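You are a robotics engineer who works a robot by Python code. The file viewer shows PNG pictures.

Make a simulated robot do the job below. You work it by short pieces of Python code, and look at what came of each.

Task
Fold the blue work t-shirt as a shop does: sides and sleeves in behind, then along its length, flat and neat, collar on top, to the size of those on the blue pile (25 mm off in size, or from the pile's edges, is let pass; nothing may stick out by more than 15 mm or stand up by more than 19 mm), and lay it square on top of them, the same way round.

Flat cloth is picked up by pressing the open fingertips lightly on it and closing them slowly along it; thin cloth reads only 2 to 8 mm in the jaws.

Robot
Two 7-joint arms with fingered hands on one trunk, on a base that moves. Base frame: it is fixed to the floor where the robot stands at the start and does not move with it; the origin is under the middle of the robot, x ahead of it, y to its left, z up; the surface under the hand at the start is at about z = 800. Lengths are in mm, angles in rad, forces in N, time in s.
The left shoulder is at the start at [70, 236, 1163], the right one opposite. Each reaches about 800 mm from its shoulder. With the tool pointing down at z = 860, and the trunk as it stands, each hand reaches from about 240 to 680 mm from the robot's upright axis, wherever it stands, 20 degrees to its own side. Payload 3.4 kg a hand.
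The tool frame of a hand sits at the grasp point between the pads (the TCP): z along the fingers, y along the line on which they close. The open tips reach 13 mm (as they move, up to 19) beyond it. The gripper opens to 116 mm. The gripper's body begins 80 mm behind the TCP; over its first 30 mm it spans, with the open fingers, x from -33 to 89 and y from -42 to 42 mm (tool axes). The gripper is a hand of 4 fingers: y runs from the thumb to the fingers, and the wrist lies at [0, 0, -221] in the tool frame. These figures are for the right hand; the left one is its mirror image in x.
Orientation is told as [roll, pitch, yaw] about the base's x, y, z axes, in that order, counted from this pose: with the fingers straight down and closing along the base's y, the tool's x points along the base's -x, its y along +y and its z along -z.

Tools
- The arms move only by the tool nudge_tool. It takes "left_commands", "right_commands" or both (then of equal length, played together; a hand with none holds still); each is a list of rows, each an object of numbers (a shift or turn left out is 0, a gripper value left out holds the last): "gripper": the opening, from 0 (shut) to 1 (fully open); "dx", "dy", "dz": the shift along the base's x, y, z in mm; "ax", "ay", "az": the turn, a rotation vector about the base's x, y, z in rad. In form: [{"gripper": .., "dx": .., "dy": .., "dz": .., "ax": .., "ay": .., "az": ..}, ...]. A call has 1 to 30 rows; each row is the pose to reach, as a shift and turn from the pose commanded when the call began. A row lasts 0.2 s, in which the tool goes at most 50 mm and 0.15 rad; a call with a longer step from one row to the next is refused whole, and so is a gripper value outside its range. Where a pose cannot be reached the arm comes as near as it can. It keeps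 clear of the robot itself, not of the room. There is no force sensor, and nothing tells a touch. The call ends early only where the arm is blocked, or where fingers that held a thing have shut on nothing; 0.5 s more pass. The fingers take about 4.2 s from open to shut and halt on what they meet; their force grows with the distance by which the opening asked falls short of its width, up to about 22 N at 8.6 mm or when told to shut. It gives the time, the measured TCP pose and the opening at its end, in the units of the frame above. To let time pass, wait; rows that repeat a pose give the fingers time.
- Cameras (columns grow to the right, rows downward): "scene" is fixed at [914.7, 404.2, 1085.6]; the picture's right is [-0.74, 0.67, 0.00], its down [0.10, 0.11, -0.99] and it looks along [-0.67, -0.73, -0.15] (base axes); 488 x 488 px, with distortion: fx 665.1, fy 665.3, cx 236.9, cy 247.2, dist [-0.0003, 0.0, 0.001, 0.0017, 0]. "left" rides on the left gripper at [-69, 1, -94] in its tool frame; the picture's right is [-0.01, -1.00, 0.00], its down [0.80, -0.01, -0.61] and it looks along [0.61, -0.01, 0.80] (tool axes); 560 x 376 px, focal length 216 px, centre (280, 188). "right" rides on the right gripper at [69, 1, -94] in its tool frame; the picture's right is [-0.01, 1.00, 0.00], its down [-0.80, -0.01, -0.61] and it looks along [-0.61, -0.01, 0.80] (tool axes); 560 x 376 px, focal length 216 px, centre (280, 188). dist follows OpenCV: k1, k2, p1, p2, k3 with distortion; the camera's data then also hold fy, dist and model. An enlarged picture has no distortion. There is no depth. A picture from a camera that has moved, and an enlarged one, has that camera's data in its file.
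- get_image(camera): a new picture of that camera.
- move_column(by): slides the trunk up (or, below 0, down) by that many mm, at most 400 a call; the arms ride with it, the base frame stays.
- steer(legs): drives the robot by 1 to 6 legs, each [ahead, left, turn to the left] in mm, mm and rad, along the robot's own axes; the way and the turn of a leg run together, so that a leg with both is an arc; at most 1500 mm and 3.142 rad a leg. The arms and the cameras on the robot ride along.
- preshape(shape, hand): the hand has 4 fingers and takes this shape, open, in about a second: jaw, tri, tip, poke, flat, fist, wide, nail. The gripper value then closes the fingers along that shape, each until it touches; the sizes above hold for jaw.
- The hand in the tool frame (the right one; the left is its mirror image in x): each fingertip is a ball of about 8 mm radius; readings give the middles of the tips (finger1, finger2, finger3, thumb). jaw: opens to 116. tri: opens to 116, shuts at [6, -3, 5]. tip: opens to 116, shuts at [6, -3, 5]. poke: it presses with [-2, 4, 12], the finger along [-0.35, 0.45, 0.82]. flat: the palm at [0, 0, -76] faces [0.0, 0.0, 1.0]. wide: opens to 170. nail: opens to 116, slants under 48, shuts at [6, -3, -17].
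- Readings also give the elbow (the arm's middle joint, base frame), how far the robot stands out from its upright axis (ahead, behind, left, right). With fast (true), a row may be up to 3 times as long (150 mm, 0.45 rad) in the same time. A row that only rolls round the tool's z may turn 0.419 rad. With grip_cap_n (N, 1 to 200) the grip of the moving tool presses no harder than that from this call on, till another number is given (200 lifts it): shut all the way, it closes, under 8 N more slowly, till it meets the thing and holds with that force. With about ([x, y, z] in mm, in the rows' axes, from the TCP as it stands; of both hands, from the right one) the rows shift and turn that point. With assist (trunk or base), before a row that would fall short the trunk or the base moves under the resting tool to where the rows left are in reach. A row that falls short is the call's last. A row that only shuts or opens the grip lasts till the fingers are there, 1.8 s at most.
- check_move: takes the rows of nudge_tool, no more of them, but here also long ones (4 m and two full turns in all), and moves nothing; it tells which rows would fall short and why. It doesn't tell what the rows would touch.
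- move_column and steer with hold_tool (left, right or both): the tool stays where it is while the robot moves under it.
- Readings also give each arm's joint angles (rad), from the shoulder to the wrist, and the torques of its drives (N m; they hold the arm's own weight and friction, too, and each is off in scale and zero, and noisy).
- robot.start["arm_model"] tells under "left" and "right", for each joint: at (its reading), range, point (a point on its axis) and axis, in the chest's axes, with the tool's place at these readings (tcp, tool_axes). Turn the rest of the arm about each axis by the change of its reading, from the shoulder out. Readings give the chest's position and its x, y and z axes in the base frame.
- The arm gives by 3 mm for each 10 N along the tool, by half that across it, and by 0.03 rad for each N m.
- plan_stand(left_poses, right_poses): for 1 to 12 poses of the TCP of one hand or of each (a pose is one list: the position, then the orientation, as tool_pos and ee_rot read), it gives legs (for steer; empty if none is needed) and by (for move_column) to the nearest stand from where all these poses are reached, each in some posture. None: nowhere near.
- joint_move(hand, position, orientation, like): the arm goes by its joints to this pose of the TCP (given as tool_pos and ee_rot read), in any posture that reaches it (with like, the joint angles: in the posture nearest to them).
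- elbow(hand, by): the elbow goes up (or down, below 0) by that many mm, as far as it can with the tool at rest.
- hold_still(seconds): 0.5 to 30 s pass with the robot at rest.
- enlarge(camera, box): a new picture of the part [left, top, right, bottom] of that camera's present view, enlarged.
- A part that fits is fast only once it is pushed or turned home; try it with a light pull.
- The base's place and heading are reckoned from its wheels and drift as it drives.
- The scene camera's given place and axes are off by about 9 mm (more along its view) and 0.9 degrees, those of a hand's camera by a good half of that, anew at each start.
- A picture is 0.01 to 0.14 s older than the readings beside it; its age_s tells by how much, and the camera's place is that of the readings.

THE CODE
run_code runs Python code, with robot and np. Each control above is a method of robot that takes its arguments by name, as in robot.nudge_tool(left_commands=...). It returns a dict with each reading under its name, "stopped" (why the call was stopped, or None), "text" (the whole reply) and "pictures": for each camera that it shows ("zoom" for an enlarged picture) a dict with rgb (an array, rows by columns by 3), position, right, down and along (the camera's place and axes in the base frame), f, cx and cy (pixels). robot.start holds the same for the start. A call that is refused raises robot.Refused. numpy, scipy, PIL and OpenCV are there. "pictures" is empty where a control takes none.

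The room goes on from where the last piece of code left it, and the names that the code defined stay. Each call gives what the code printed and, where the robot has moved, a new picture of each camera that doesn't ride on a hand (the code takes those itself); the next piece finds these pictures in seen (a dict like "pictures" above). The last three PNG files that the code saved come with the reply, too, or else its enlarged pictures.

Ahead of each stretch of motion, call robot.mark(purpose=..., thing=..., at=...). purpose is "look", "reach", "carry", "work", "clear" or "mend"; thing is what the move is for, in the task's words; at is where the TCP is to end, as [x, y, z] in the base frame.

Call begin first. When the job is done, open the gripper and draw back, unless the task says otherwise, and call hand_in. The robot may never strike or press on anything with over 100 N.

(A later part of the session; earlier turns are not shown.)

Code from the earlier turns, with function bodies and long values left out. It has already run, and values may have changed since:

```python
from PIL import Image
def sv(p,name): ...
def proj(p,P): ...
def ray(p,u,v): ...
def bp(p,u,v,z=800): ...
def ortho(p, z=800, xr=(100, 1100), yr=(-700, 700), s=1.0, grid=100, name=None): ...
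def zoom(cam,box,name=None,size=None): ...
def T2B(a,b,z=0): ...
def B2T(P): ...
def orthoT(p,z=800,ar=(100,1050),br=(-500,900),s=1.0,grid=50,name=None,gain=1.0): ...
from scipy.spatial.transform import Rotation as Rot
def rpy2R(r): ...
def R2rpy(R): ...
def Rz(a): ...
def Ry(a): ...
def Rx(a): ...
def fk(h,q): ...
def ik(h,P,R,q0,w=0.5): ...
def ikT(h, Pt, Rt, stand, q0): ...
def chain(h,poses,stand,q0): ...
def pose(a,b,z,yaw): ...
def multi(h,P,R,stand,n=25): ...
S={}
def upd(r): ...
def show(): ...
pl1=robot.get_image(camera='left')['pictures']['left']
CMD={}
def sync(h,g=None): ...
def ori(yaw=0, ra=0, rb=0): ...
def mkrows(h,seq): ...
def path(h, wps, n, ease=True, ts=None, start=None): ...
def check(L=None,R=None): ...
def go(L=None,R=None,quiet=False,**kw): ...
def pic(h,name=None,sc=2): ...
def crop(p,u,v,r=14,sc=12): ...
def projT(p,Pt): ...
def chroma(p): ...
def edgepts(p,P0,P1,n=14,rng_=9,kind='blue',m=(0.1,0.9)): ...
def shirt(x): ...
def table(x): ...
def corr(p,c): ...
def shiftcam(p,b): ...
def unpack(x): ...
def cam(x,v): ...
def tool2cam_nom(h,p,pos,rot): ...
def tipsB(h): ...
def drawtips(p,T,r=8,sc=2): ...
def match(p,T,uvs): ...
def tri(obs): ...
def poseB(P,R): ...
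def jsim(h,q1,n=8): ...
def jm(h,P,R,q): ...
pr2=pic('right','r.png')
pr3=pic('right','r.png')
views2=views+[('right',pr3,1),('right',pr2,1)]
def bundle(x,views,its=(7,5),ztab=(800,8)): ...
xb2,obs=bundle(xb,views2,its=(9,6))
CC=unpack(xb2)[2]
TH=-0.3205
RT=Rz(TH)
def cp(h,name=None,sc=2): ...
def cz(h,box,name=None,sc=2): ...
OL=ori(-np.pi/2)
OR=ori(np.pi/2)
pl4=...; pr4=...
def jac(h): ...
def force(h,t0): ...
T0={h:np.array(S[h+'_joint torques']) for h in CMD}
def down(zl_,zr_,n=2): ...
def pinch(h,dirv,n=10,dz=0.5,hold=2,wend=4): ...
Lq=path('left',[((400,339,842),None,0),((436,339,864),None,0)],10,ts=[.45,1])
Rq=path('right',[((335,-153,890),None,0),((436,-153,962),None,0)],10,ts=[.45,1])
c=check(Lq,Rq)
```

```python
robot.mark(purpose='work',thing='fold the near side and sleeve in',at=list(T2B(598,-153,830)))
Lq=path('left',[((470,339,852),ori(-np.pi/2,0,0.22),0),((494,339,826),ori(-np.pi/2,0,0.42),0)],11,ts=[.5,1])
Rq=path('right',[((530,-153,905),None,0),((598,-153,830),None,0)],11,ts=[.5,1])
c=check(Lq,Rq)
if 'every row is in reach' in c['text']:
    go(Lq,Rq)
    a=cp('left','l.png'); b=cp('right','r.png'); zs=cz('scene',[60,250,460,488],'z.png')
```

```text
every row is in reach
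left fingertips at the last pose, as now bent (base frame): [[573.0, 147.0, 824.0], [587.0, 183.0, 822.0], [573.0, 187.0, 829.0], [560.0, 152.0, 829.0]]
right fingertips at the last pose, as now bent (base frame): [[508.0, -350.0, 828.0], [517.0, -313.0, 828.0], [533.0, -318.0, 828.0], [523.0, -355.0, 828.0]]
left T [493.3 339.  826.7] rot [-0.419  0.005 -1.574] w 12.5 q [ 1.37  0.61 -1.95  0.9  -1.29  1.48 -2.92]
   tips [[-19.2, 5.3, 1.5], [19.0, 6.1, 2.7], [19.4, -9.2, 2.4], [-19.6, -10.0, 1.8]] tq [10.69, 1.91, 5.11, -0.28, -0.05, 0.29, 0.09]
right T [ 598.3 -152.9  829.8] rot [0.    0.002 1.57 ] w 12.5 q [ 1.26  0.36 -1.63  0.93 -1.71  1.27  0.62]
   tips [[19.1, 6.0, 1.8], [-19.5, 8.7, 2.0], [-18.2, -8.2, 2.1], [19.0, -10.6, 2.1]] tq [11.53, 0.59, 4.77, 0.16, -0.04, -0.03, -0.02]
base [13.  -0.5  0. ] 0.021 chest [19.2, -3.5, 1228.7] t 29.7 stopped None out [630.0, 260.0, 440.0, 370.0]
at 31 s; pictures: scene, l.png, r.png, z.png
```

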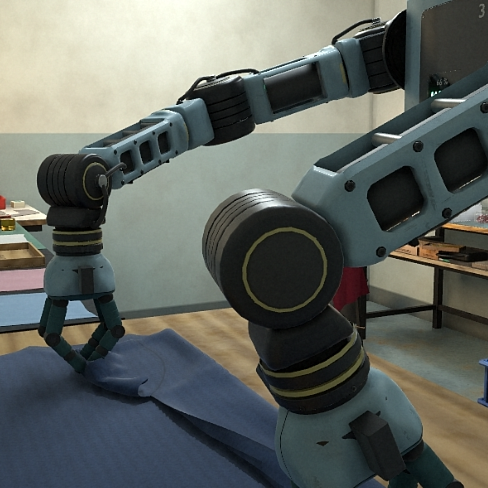

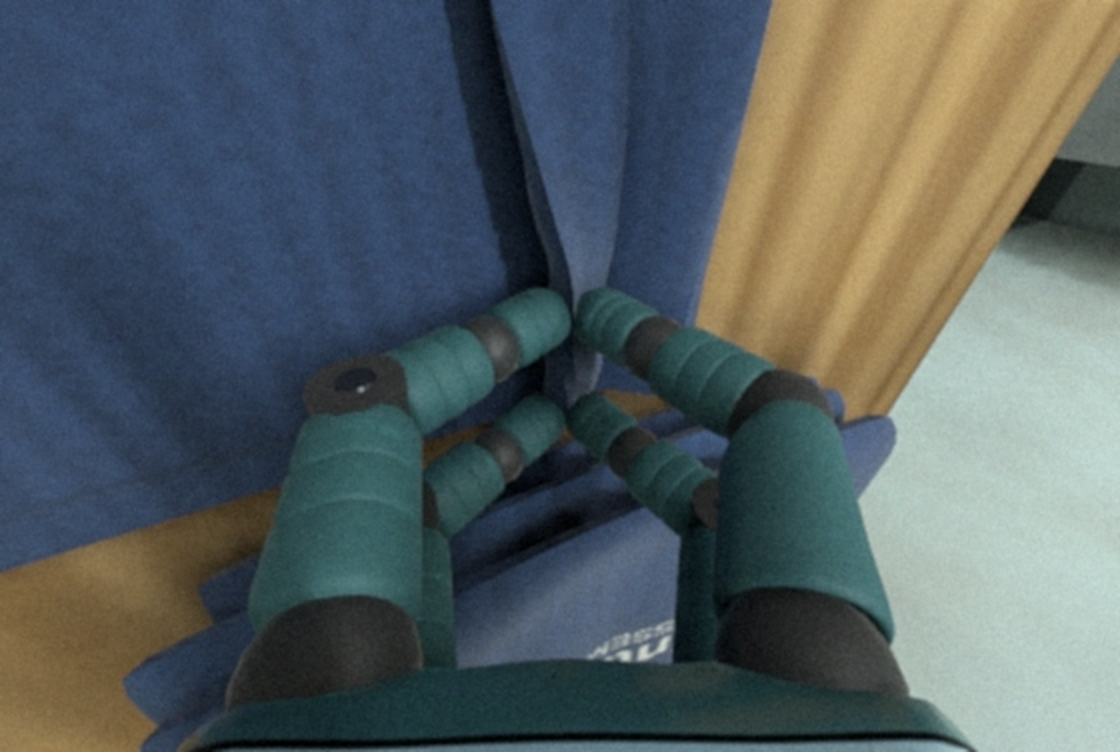

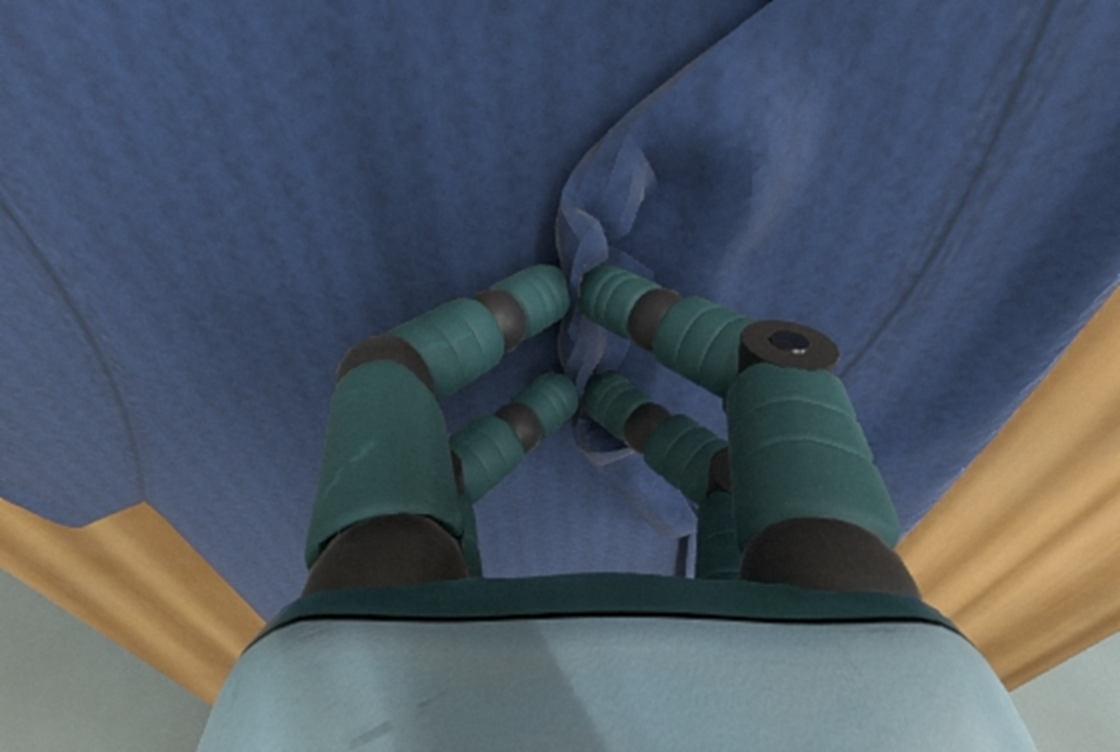

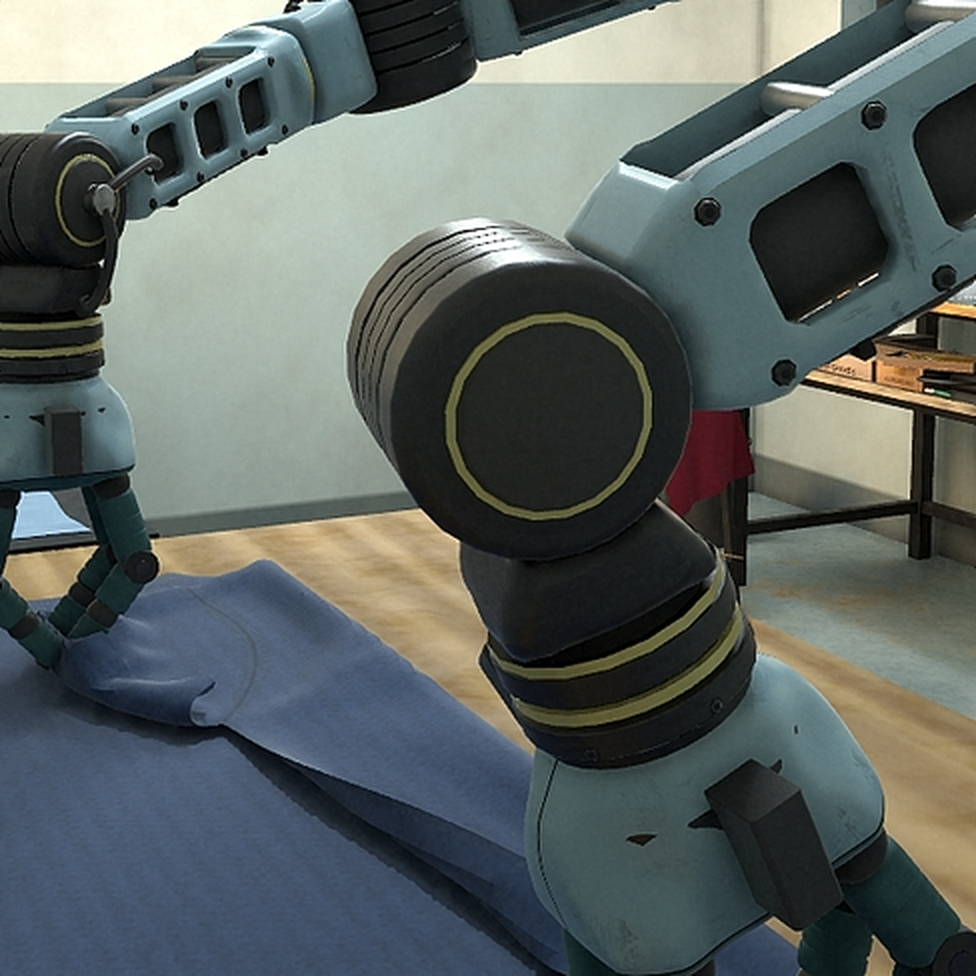

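```python
orthoT(a,z=808,ar=(350,650),br=(200,450),s=3,name='ol.png',gain=1.3)
orthoT(b,z=808,ar=(350,900),br=(-300,400),s=1.6,name='or.png',gain=1.2)
orthoT(corr(seen['scene'],CC['scene']),z=808,ar=(350,800),br=(-350,400),s=1.6,name='os.png',gain=1.3)
```

```text
at 31 s; pictures: ol.png, or.png, os.png
```

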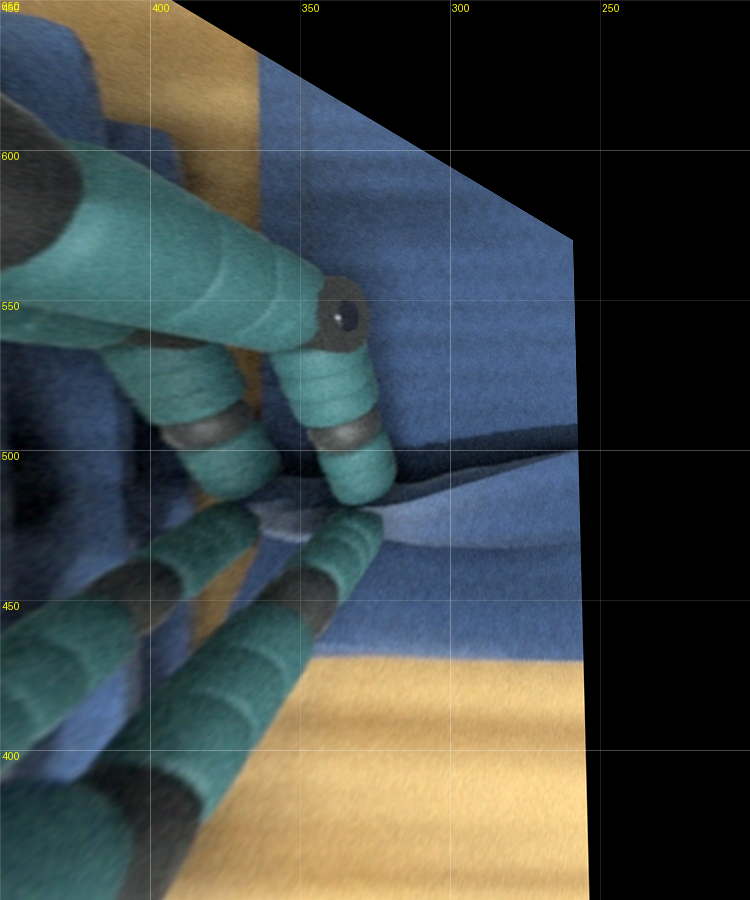

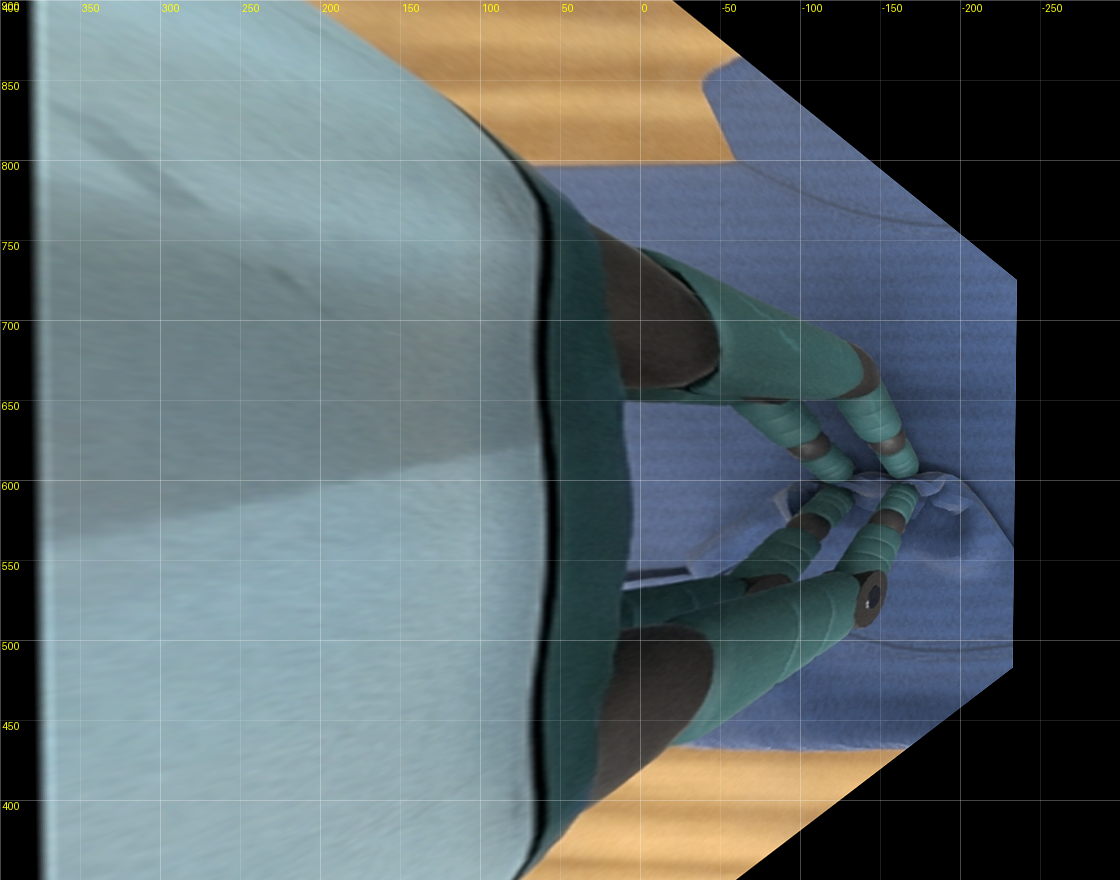

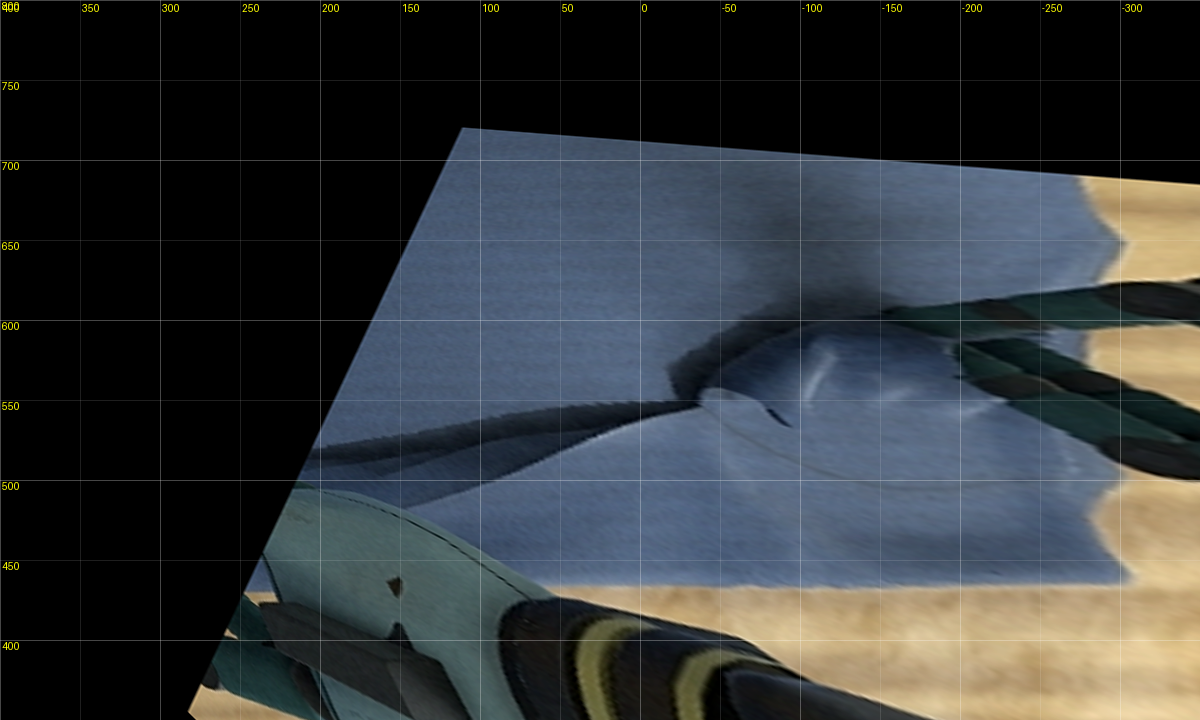

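```python
robot.mark(purpose='clear',thing='near side and sleeve of the blue t-shirt',at=list(T2B(604,-153,836)))
Lq=path('left',[((499,339,826),None,0.05),((503,339,834),ori(-np.pi/2,0,0.15),0.5)],12,ts=[.15,1],ease=False)
Rq=path('right',[((603,-153,829),None,0.05),((604,-153,838),None,0.5)],12,ts=[.15,1],ease=False)
go(Lq,Rq)
a=cp('left','l.png'); b=cp('right','r.png'); zs=cz('scene',[0,280,300,488],'z.png')
```

```text
left T [502.4 339.  834.9] rot [-0.15   0.003 -1.576] w 57.8 q [ 1.46  0.85 -1.96  1.31 -1.46  1.23 -2.72]
   tips [[-19.7, 37.0, 5.2], [19.1, 37.1, 4.8], [18.5, -37.3, 4.6], [-18.7, -37.3, 5.4]] tq [9.05, 1.33, 6.79, -0.24, 0.03, 0.17, 0.03]
right T [ 604.7 -152.7  837.5] rot [0.    0.002 1.568] w 57.8 q [ 1.28  0.34 -1.62  0.9  -1.7   1.28  0.6 ]
   tips [[19.3, 37.4, 4.9], [-19.3, 36.9, 5.7], [-18.9, -36.7, 4.5], [19.1, -37.4, 4.9]] tq [11.74, 0.44, 4.42, 0.47, 0.05, -0.01, -0.03]
base [13.  -0.5  0. ] 0.021 chest [19.2, -3.3, 1228.7] t 33.7 stopped None out [650.0, 260.0, 490.0, 360.0]
at 34 s; pictures: scene, l.png, r.png, z.png
```

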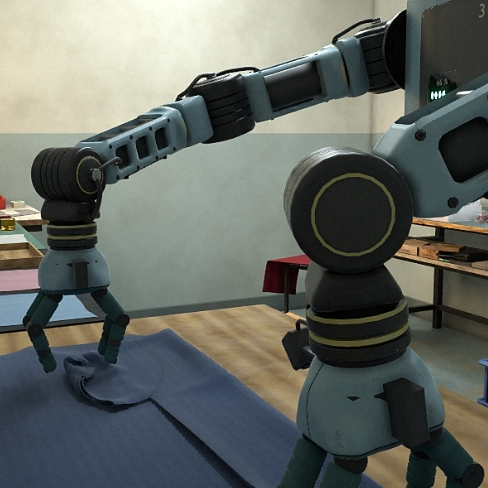

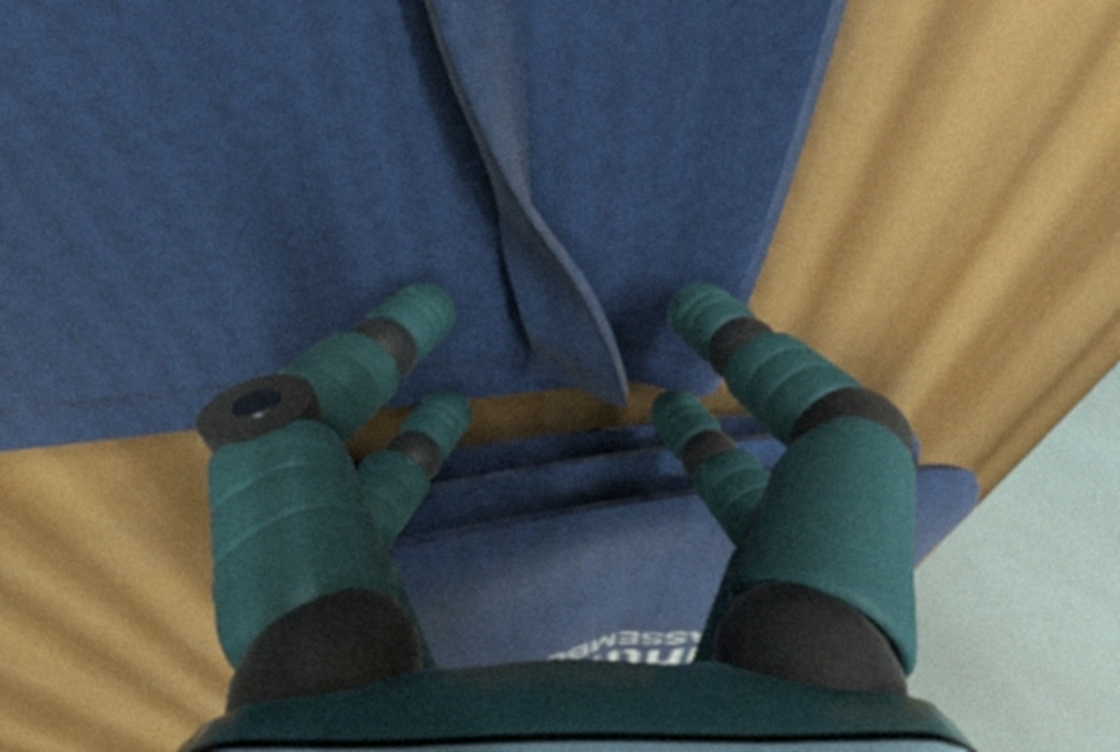

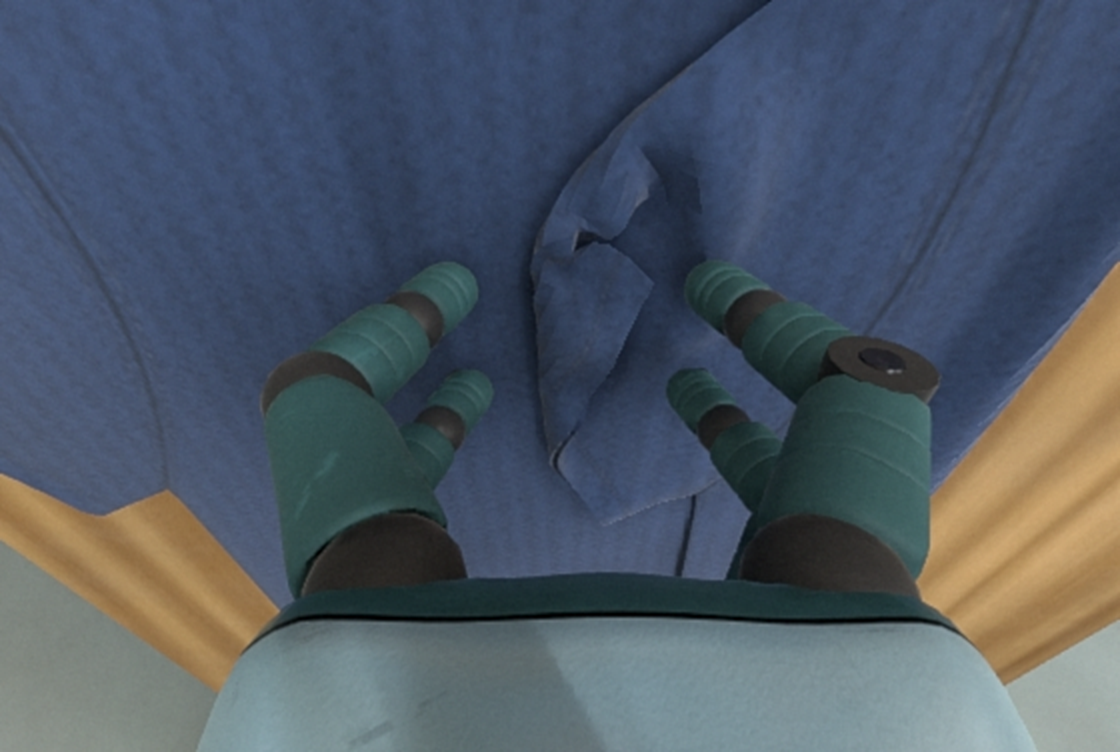

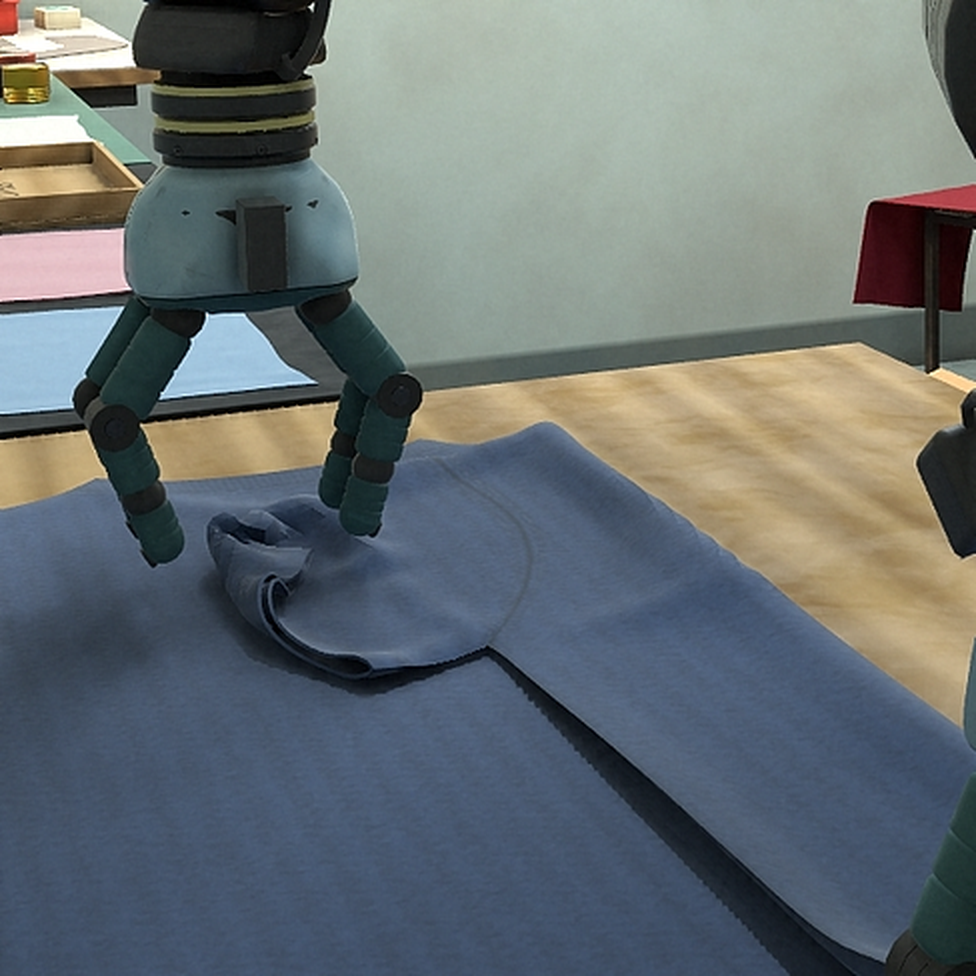

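```python
print('tip',tri([(b,652/2-.5,283/2-.5),(zs,310/2-.5,550/2-.5)]))
print('lower corner',tri([(b,606/2-.5,525/2-.5),(zs,372/2-.5,668/2-.5)]))
print('armpit',tri([(b,697/2-.5,494/2-.5),(zs,490/2-.5,648/2-.5)]))
z2=cz('scene',[40,330,150,420],'z.png'); z3=cz('right',[240,50,400,270],'r.png')
```

```text
tip (array([ 581.772, -164.177,  807.978]), [array([-1.9, -0.4]), array([ 1.5, -0.6])])
lower corner (array([589.492, -29.483, 808.343]), [array([-0.9, -0.3]), array([ 1.2, -0.6])])
armpit (array([543.664, -46.18 , 801.887]), [array([-0.5, -0.2]), array([ 0.6, -0.5])])
at 34 s; pictures: z.png, r.png
```

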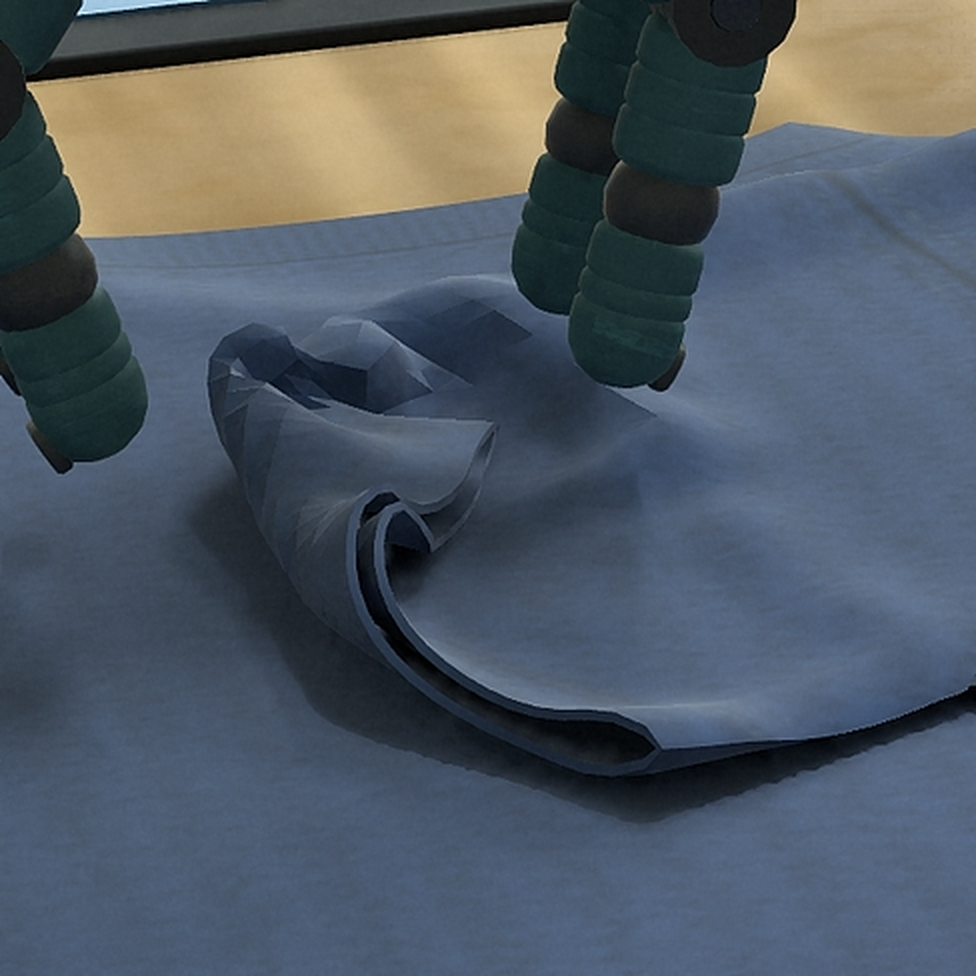

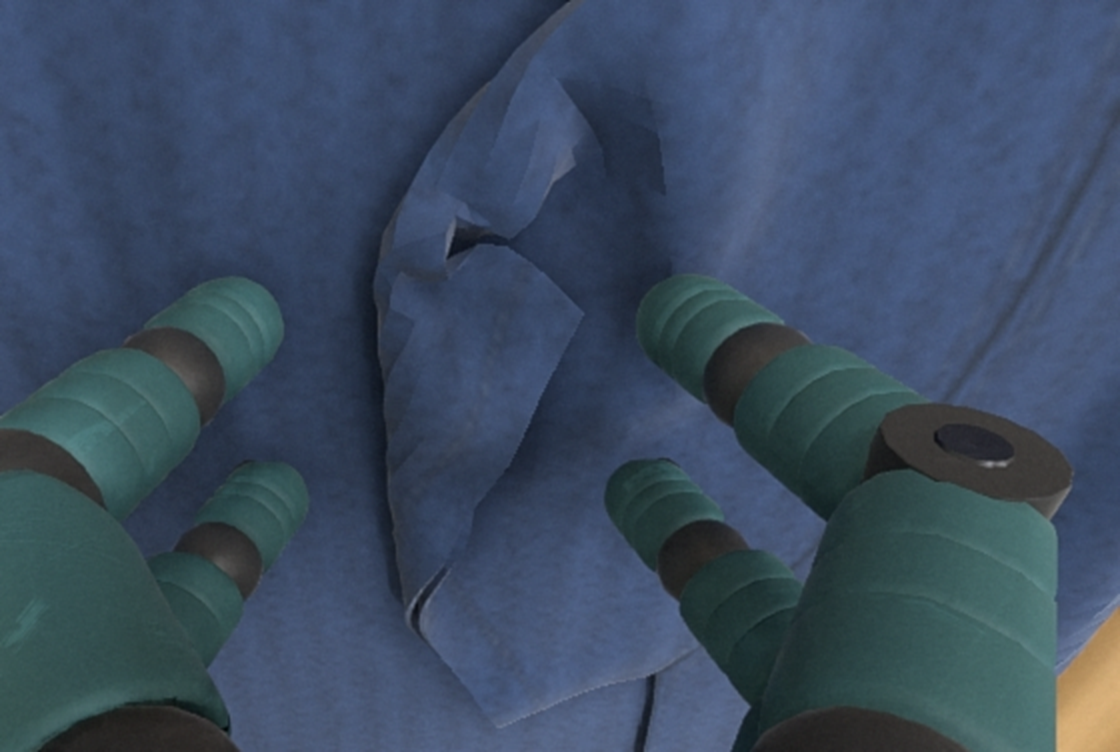

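```python
def vplane(q,pts):
    out=[]
    for u,v in pts:
        d=RT.T@ray(q,u/2-.5,v/2-.5); o=RT.T@q['position']; out.append((o[:2],d[:2]/np.linalg.norm(d[:2])))
    return out
def isect(ls):
    A=np.zeros((2,2)); b=np.zeros(2)
    for o,d in ls:
        M=np.eye(2)-np.outer(d,d); A+=M; b+=M@o
    return np.linalg.solve(A,b)
q2=corr(pr2,CC['right']); q3=corr(pr3,CC['right']); q4=corr(pr4,CC['right']); ql=corr(pl1,CC['left'])
Image.fromarray(pl1['rgb']).resize((1120,752),Image.LANCZOS).save('l.png')
for l in vplane(q2,[(848,158),(1120,292)])+vplane(q3,[(795,175),(1120,330)])+vplane(q4,[(770,170),(1120,385)]): print(l)
print(isect(vplane(q2,[(848,158),(1120,292)])+vplane(q3,[(795,175),(1120,330)])+vplane(q4,[(770,170),(1120,385)])))
```

```text
(array([ 141.426, -513.423]), array([-0.399,  0.917]))
(array([ 141.426, -513.423]), array([-0.363,  0.932]))
(array([ 283.344, -227.687]), array([-0.921,  0.39 ]))
(array([ 283.344, -227.687]), array([-0.93 ,  0.366]))
(array([ 256.159, -229.089]), array([-0.895,  0.447]))
(array([ 256.159, -229.089]), array([-0.895,  0.446]))
[-30.664 -93.235]
at 34 s; pictures: l.png
```

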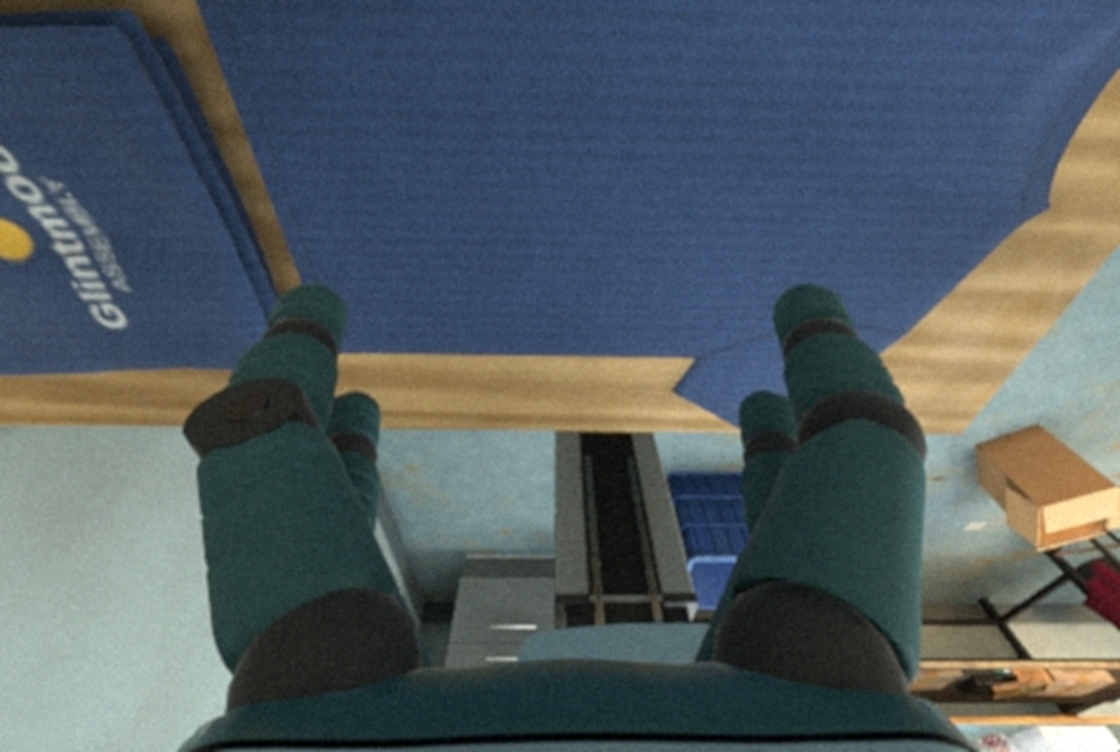

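```python
def uncorr(q,c):
    R2=np.array([q['right'],q['down'],q['along']]).T; Rc=R2@Rot.from_rotvec(c[3:6]).as_matrix().T
    p=dict(q); p['position']=q['position']-Rc@c[:3]; p['right'],p['down'],p['along']=Rc.T; return p
pl4r=uncorr(pl4,CC['left']); pr4r=uncorr(pr4,CC['right'])
x0=xb2.copy(); x0[0:3]=[576.1,368.4,0]; x0[18]=0; xs0=x0[:14].copy()
views3=views2+[('left',pl4r,1),('right',pr4r,1)]
xb3,obs=bundle(x0,views3,its=(9,6),ztab=(799.5,1.0))
for v in unpack(xb3): print(v)
print(xb3[41:])
CC3=unpack(xb3)[2]
q2=corr(pr2,CC3['right']); q3=corr(pr3,CC3['right']); q4=corr(pr4r,CC3['right']); ql=corr(pl1,CC3['left'])
ls=vplane(q2,[(848,158),(1120,292)])+vplane(q3,[(795,175),(1120,330)])+vplane(q4,[(770,170),(1120,385)])
print(isect(ls),isect(ls+vplane(ql,[(654,435),(690,592)])),vplane(ql,[(654,435),(690,592),(556,435),(556,592)]))
```

```text
540 0.16091963809974694
560 0.16492498151722848
[576.195 368.158  -0.    247.654 420.11  296.481 397.146 384.84  538.554 216.496 643.986  92.55  689.667 800.825]
[ 207.626  943.979 -433.409  842.519   -0.002  799.01 ]
{'left': array([-1.866, -4.772, -5.206, -0.007,  0.007,  0.011]), 'right': array([-4.882,  3.648, -9.71 , -0.   , -0.003, -0.002]), 'scene': array([-6.921, -1.22 ,  1.304,  0.006, -0.004,  0.011])}
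[ 0.151 -0.017 -0.003]
[-0.046 -0.504]
[-30.558 -93.34 ] [-29.564 -94.248] [(array([610.344, 116.271]), array([-0.948, -0.317])), (array([610.344, 116.271]), array([-0.951, -0.31 ])), (array([610.344, 116.271]), array([-1.   , -0.016])), (array([610.344, 116.271]), array([-1.   , -0.015]))]
at 34 s; pictures: none, as the robot has not moved
```

```python
CC=CC3
def baseT():
    b=S['robot x, y, heading']; p=RT.T@np.array([b[0],b[1],0]); return np.array([p[0],p[1],b[2]-TH])
def leg_to(A,B,psi):
    b=baseT(); d=psi-b[2]; v=Rz(-(b[2]+d/2))@np.array([A-b[0],B-b[1],0]); k=1/np.sinc(d/2/np.pi)
    return [float(v[0]*k),float(v[1]*k),float(d)]
lg=leg_to(216,73,0.18); print(lg)
robot.mark(purpose='reach',thing='far side of the blue t-shirt',at=list(T2B(604,-153,838)))
r=upd(robot.steer(legs=[lg],hold_tool='both')); show(); sync('left'); sync('right')
a=cp('left','l.png'); b=cp('right','r.png')
```

```text
[209.53327540074093, 52.89528337017092, 0.15949999999999998]
left T [502.4 339.  835.8] rot [-0.148  0.005 -1.564] w 57.8 q [ 1.52  0.96 -2.12  2.11 -1.79  1.17 -2.13]
   tips [[-19.7, 37.0, 5.2], [19.1, 37.1, 4.8], [18.5, -37.3, 4.6], [-18.7, -37.3, 5.4]] tq [6.39, 0.22, 6.31, 0.93, 0.09, 0.04, 0.04]
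right T [ 607.1 -152.7  837.8] rot [0.002 0.002 1.578] w 57.8 q [ 1.18  1.34 -1.75  2.17 -1.99  1.17  1.1 ]
   tips [[19.3, 37.4, 4.9], [-19.3, 36.9, 5.7], [-18.9, -36.7, 4.5], [19.1, -37.4, 4.9]] tq [5.63, 2.24, 4.99, 1.41, 0.12, 0.06, -0.11]
base [218.   76.6   0. ] 0.177 chest [234.6, -0.7, 1228.0] t 39.1 stopped None out [410.0, 260.0, 520.0, 560.0]
at 39 s; pictures: scene, l.png, r.png
```

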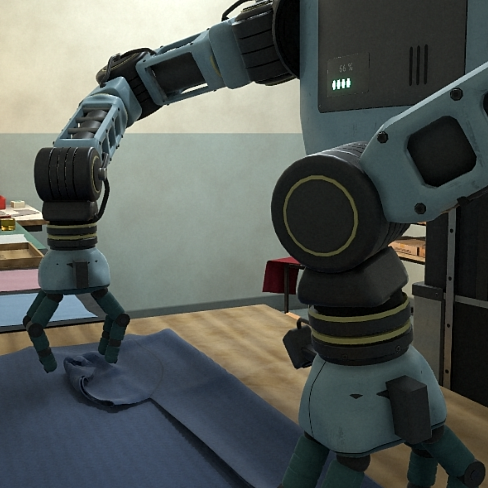

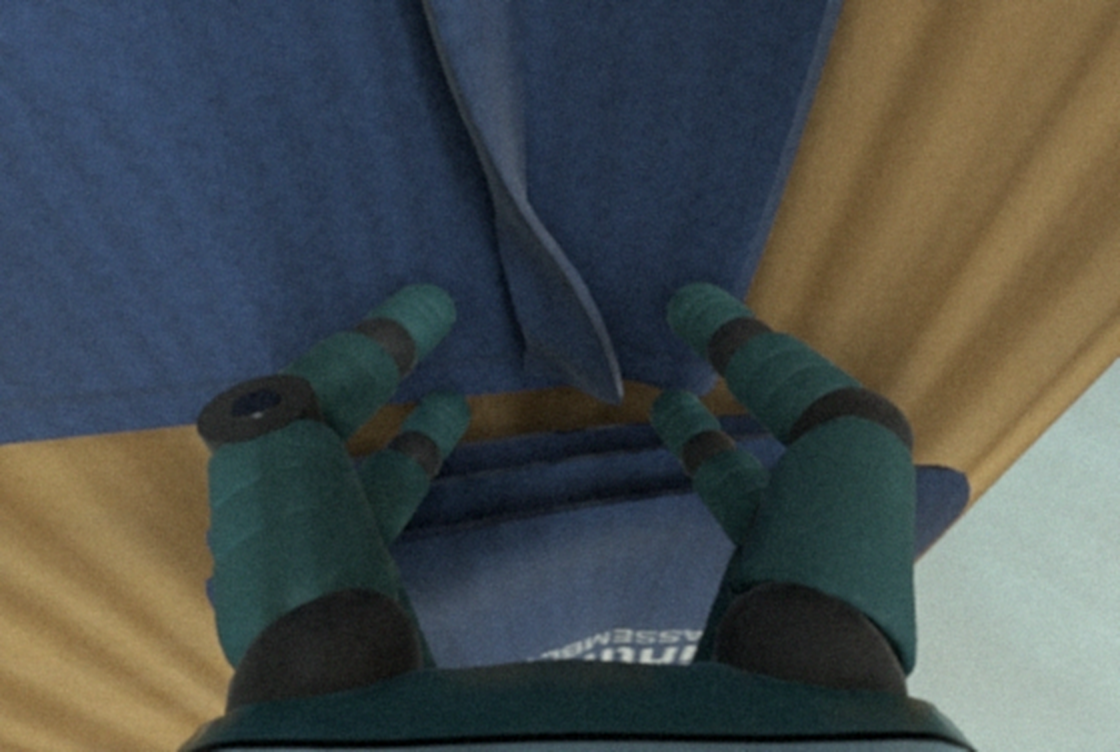

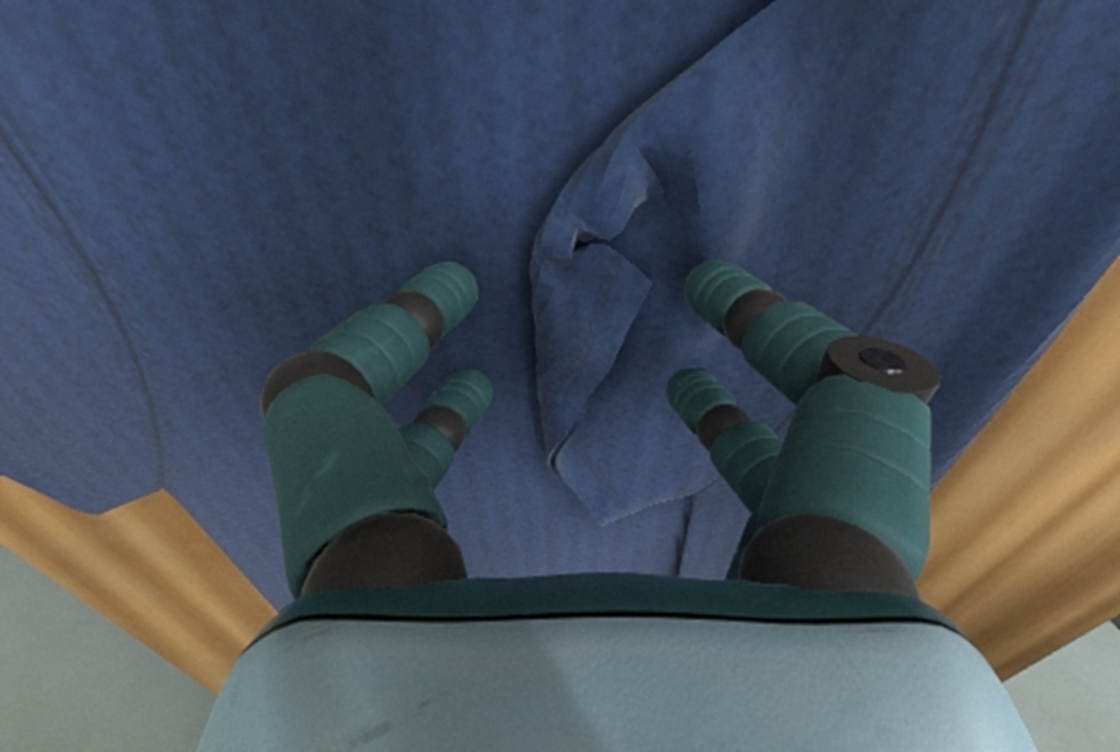

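```python
robot.mark(purpose='work',thing='smooth the near sleeve and hem corner flat',at=list(T2B(675,-156,822)))
Lq=path('left',[((506,339,823),OL,None),((555,339,821.5),OL,None)],9,ts=[.3,1],ease=False)
Rq=path('right',[((609,-156,822.5),OR,None),((672,-156,822),OR,None)],9,ts=[.3,1],ease=False)
go(Lq,Rq)
a=cp('left','l.png'); b=cp('right','r.png'); zs=cz('scene',[0,300,180,450],'z.png')
```

```text
left T [555.4 340.  820.4] rot [ 0.002  0.    -1.57 ] w 57.8 q [ 1.48  0.91 -2.09  2.01 -1.91  1.07 -2.12]
   tips [[-19.7, 37.0, 5.2], [19.1, 37.1, 4.8], [18.5, -37.3, 4.6], [-18.7, -37.3, 5.4]] tq [6.11, 0.67, 6.81, 1.1, -0.12, -0.08, 0.15]
right T [ 672.  -155.5  822.2] rot [0.003 0.    1.57 ] w 58.1 q [ 1.17  1.19 -1.7   1.89 -1.89  1.16  0.96]
   tips [[19.3, 37.4, 4.9], [-19.3, 36.9, 5.7], [-18.9, -36.7, 4.5], [19.1, -37.4, 4.9]] tq [6.5, 2.35, 5.58, 0.92, 0.01, 0.05, -0.05]
base [217.9  76.5   0. ] 0.177 chest [235.1, -0.4, 1228.0] t 42.1 stopped None out [470.0, 260.0, 510.0, 550.0]
at 42 s; pictures: scene, l.png, r.png, z.png
```

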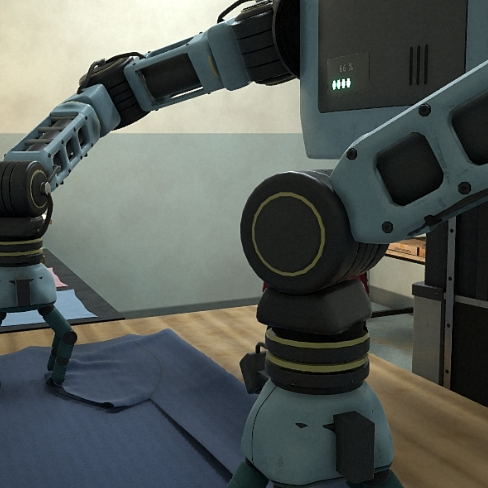

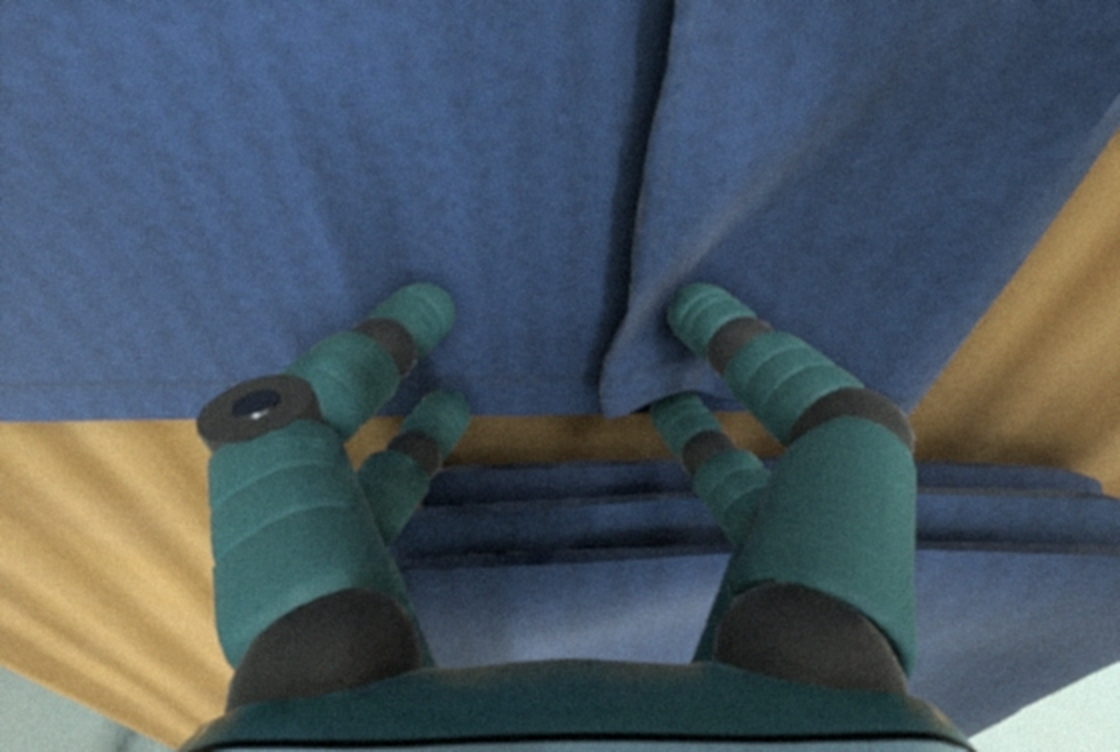

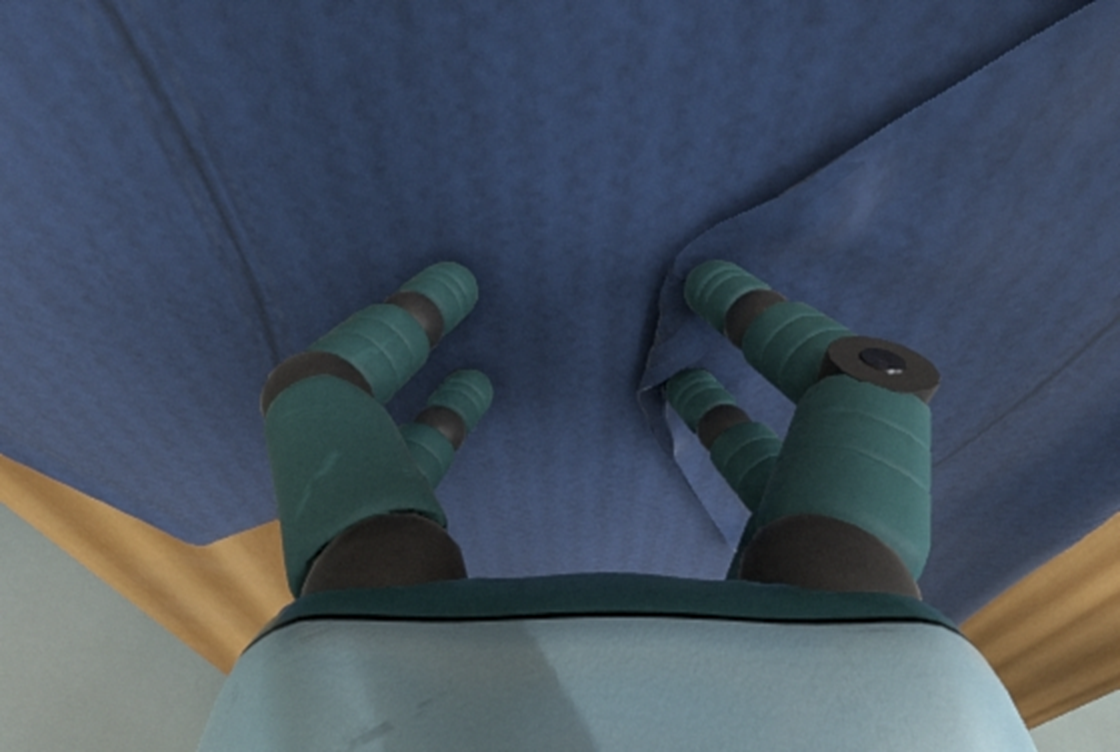

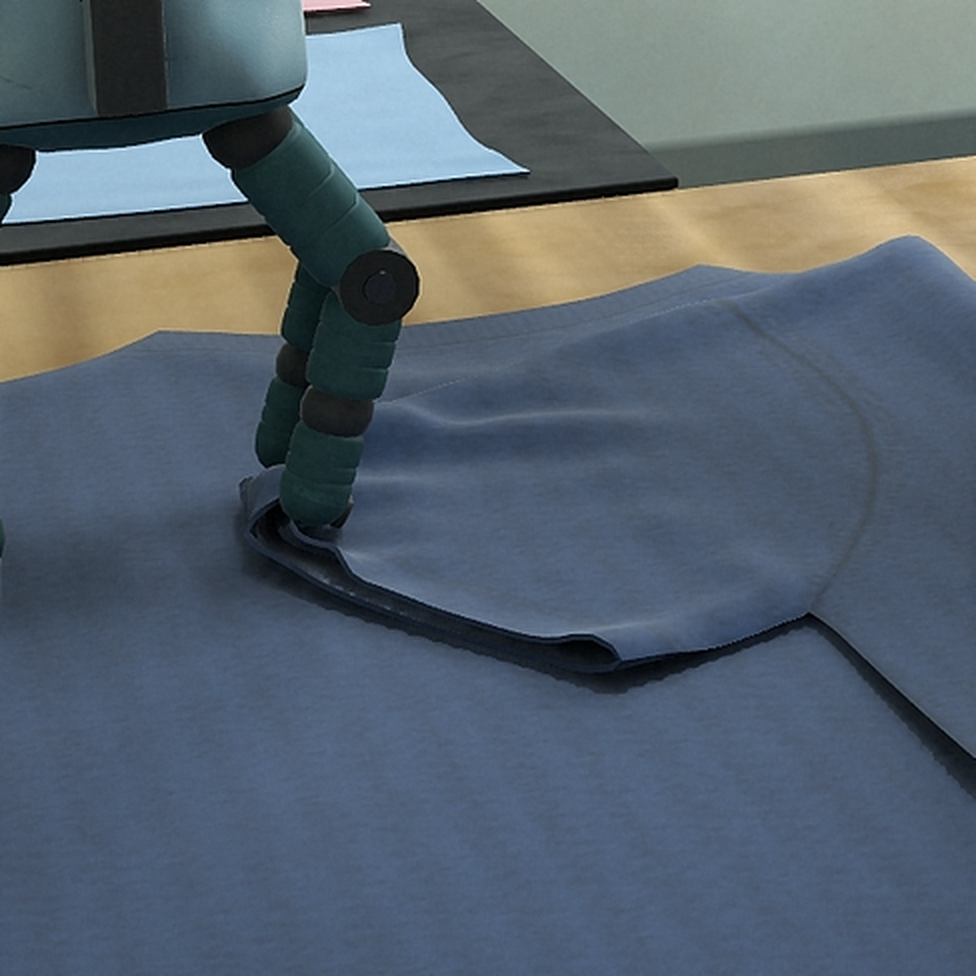

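```python
Lq=path('left',[((575,342,823),OL,None),((600,342,832),None,None),((680,325,930),None,None),((730,315,1010),None,0.4)],16,ts=[.2,.38,.75,1],ease=False)
Rq=path('right',[((697,-156,821.5),OR,None),((722,-156,823),OR,None),((755,-154,925),None,None),((770,-153,1010),None,0.4)],16,ts=[.2,.38,.75,1],ease=False)
c=check(Lq,Rq)
if 'every row is in reach' in c['text']:
    go(Lq,Rq)
    a=cp('left'); b=cp('right')
    orthoT(a,z=803,ar=(300,1000),br=(200,850),s=1.3,name='ol.png',gain=1.3)
    orthoT(b,z=803,ar=(350,1000),br=(-300,450),s=1.4,name='or.png',gain=1.2); zs=cz('scene',[0,280,340,488],'z.png')
```

```text
every row is in reach
left fingertips at the last pose, as now bent (base frame): [[822.0, 40.0, 1004.0], [834.0, 76.0, 1004.0], [764.0, 100.0, 1004.0], [752.0, 64.0, 1004.0]]
right fingertips at the last pose, as now bent (base frame): [[642.0, -393.0, 1005.0], [654.0, -357.0, 1005.0], [724.0, -381.0, 1005.0], [712.0, -417.0, 1005.0]]
left T [ 730.5  315.8 1008.8] rot [ 0.002  0.    -1.57 ] w 46.7 q [ 1.73  0.54 -1.79  1.4  -1.41  1.46 -2.49]
   tips [[-18.9, 31.0, 4.6], [18.8, 31.4, 4.5], [18.3, -30.7, 3.7], [-19.0, -32.7, 4.3]] tq [10.01, 0.66, 7.55, -0.38, -0.11, -0.01, 0.1]
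right T [ 770.3 -152.  1010.1] rot [0.003 0.    1.57 ] w 46.4 q [ 1.52  1.07 -1.49  1.64 -1.59  1.61  0.76]
   tips [[18.5, 30.9, 3.8], [-19.2, 30.2, 4.7], [-19.6, -30.8, 5.5], [18.9, -31.0, 3.7]] tq [9.05, -0.03, 6.52, 0.08, 0.05, 0.06, 0.03]
base [217.9  76.5   0. ] 0.177 chest [236.1, -1.0, 1227.2] t 46.5 stopped None out [610.0, 260.0, 420.0, 530.0]
at 46 s; pictures: scene, ol.png, or.png, z.png
```

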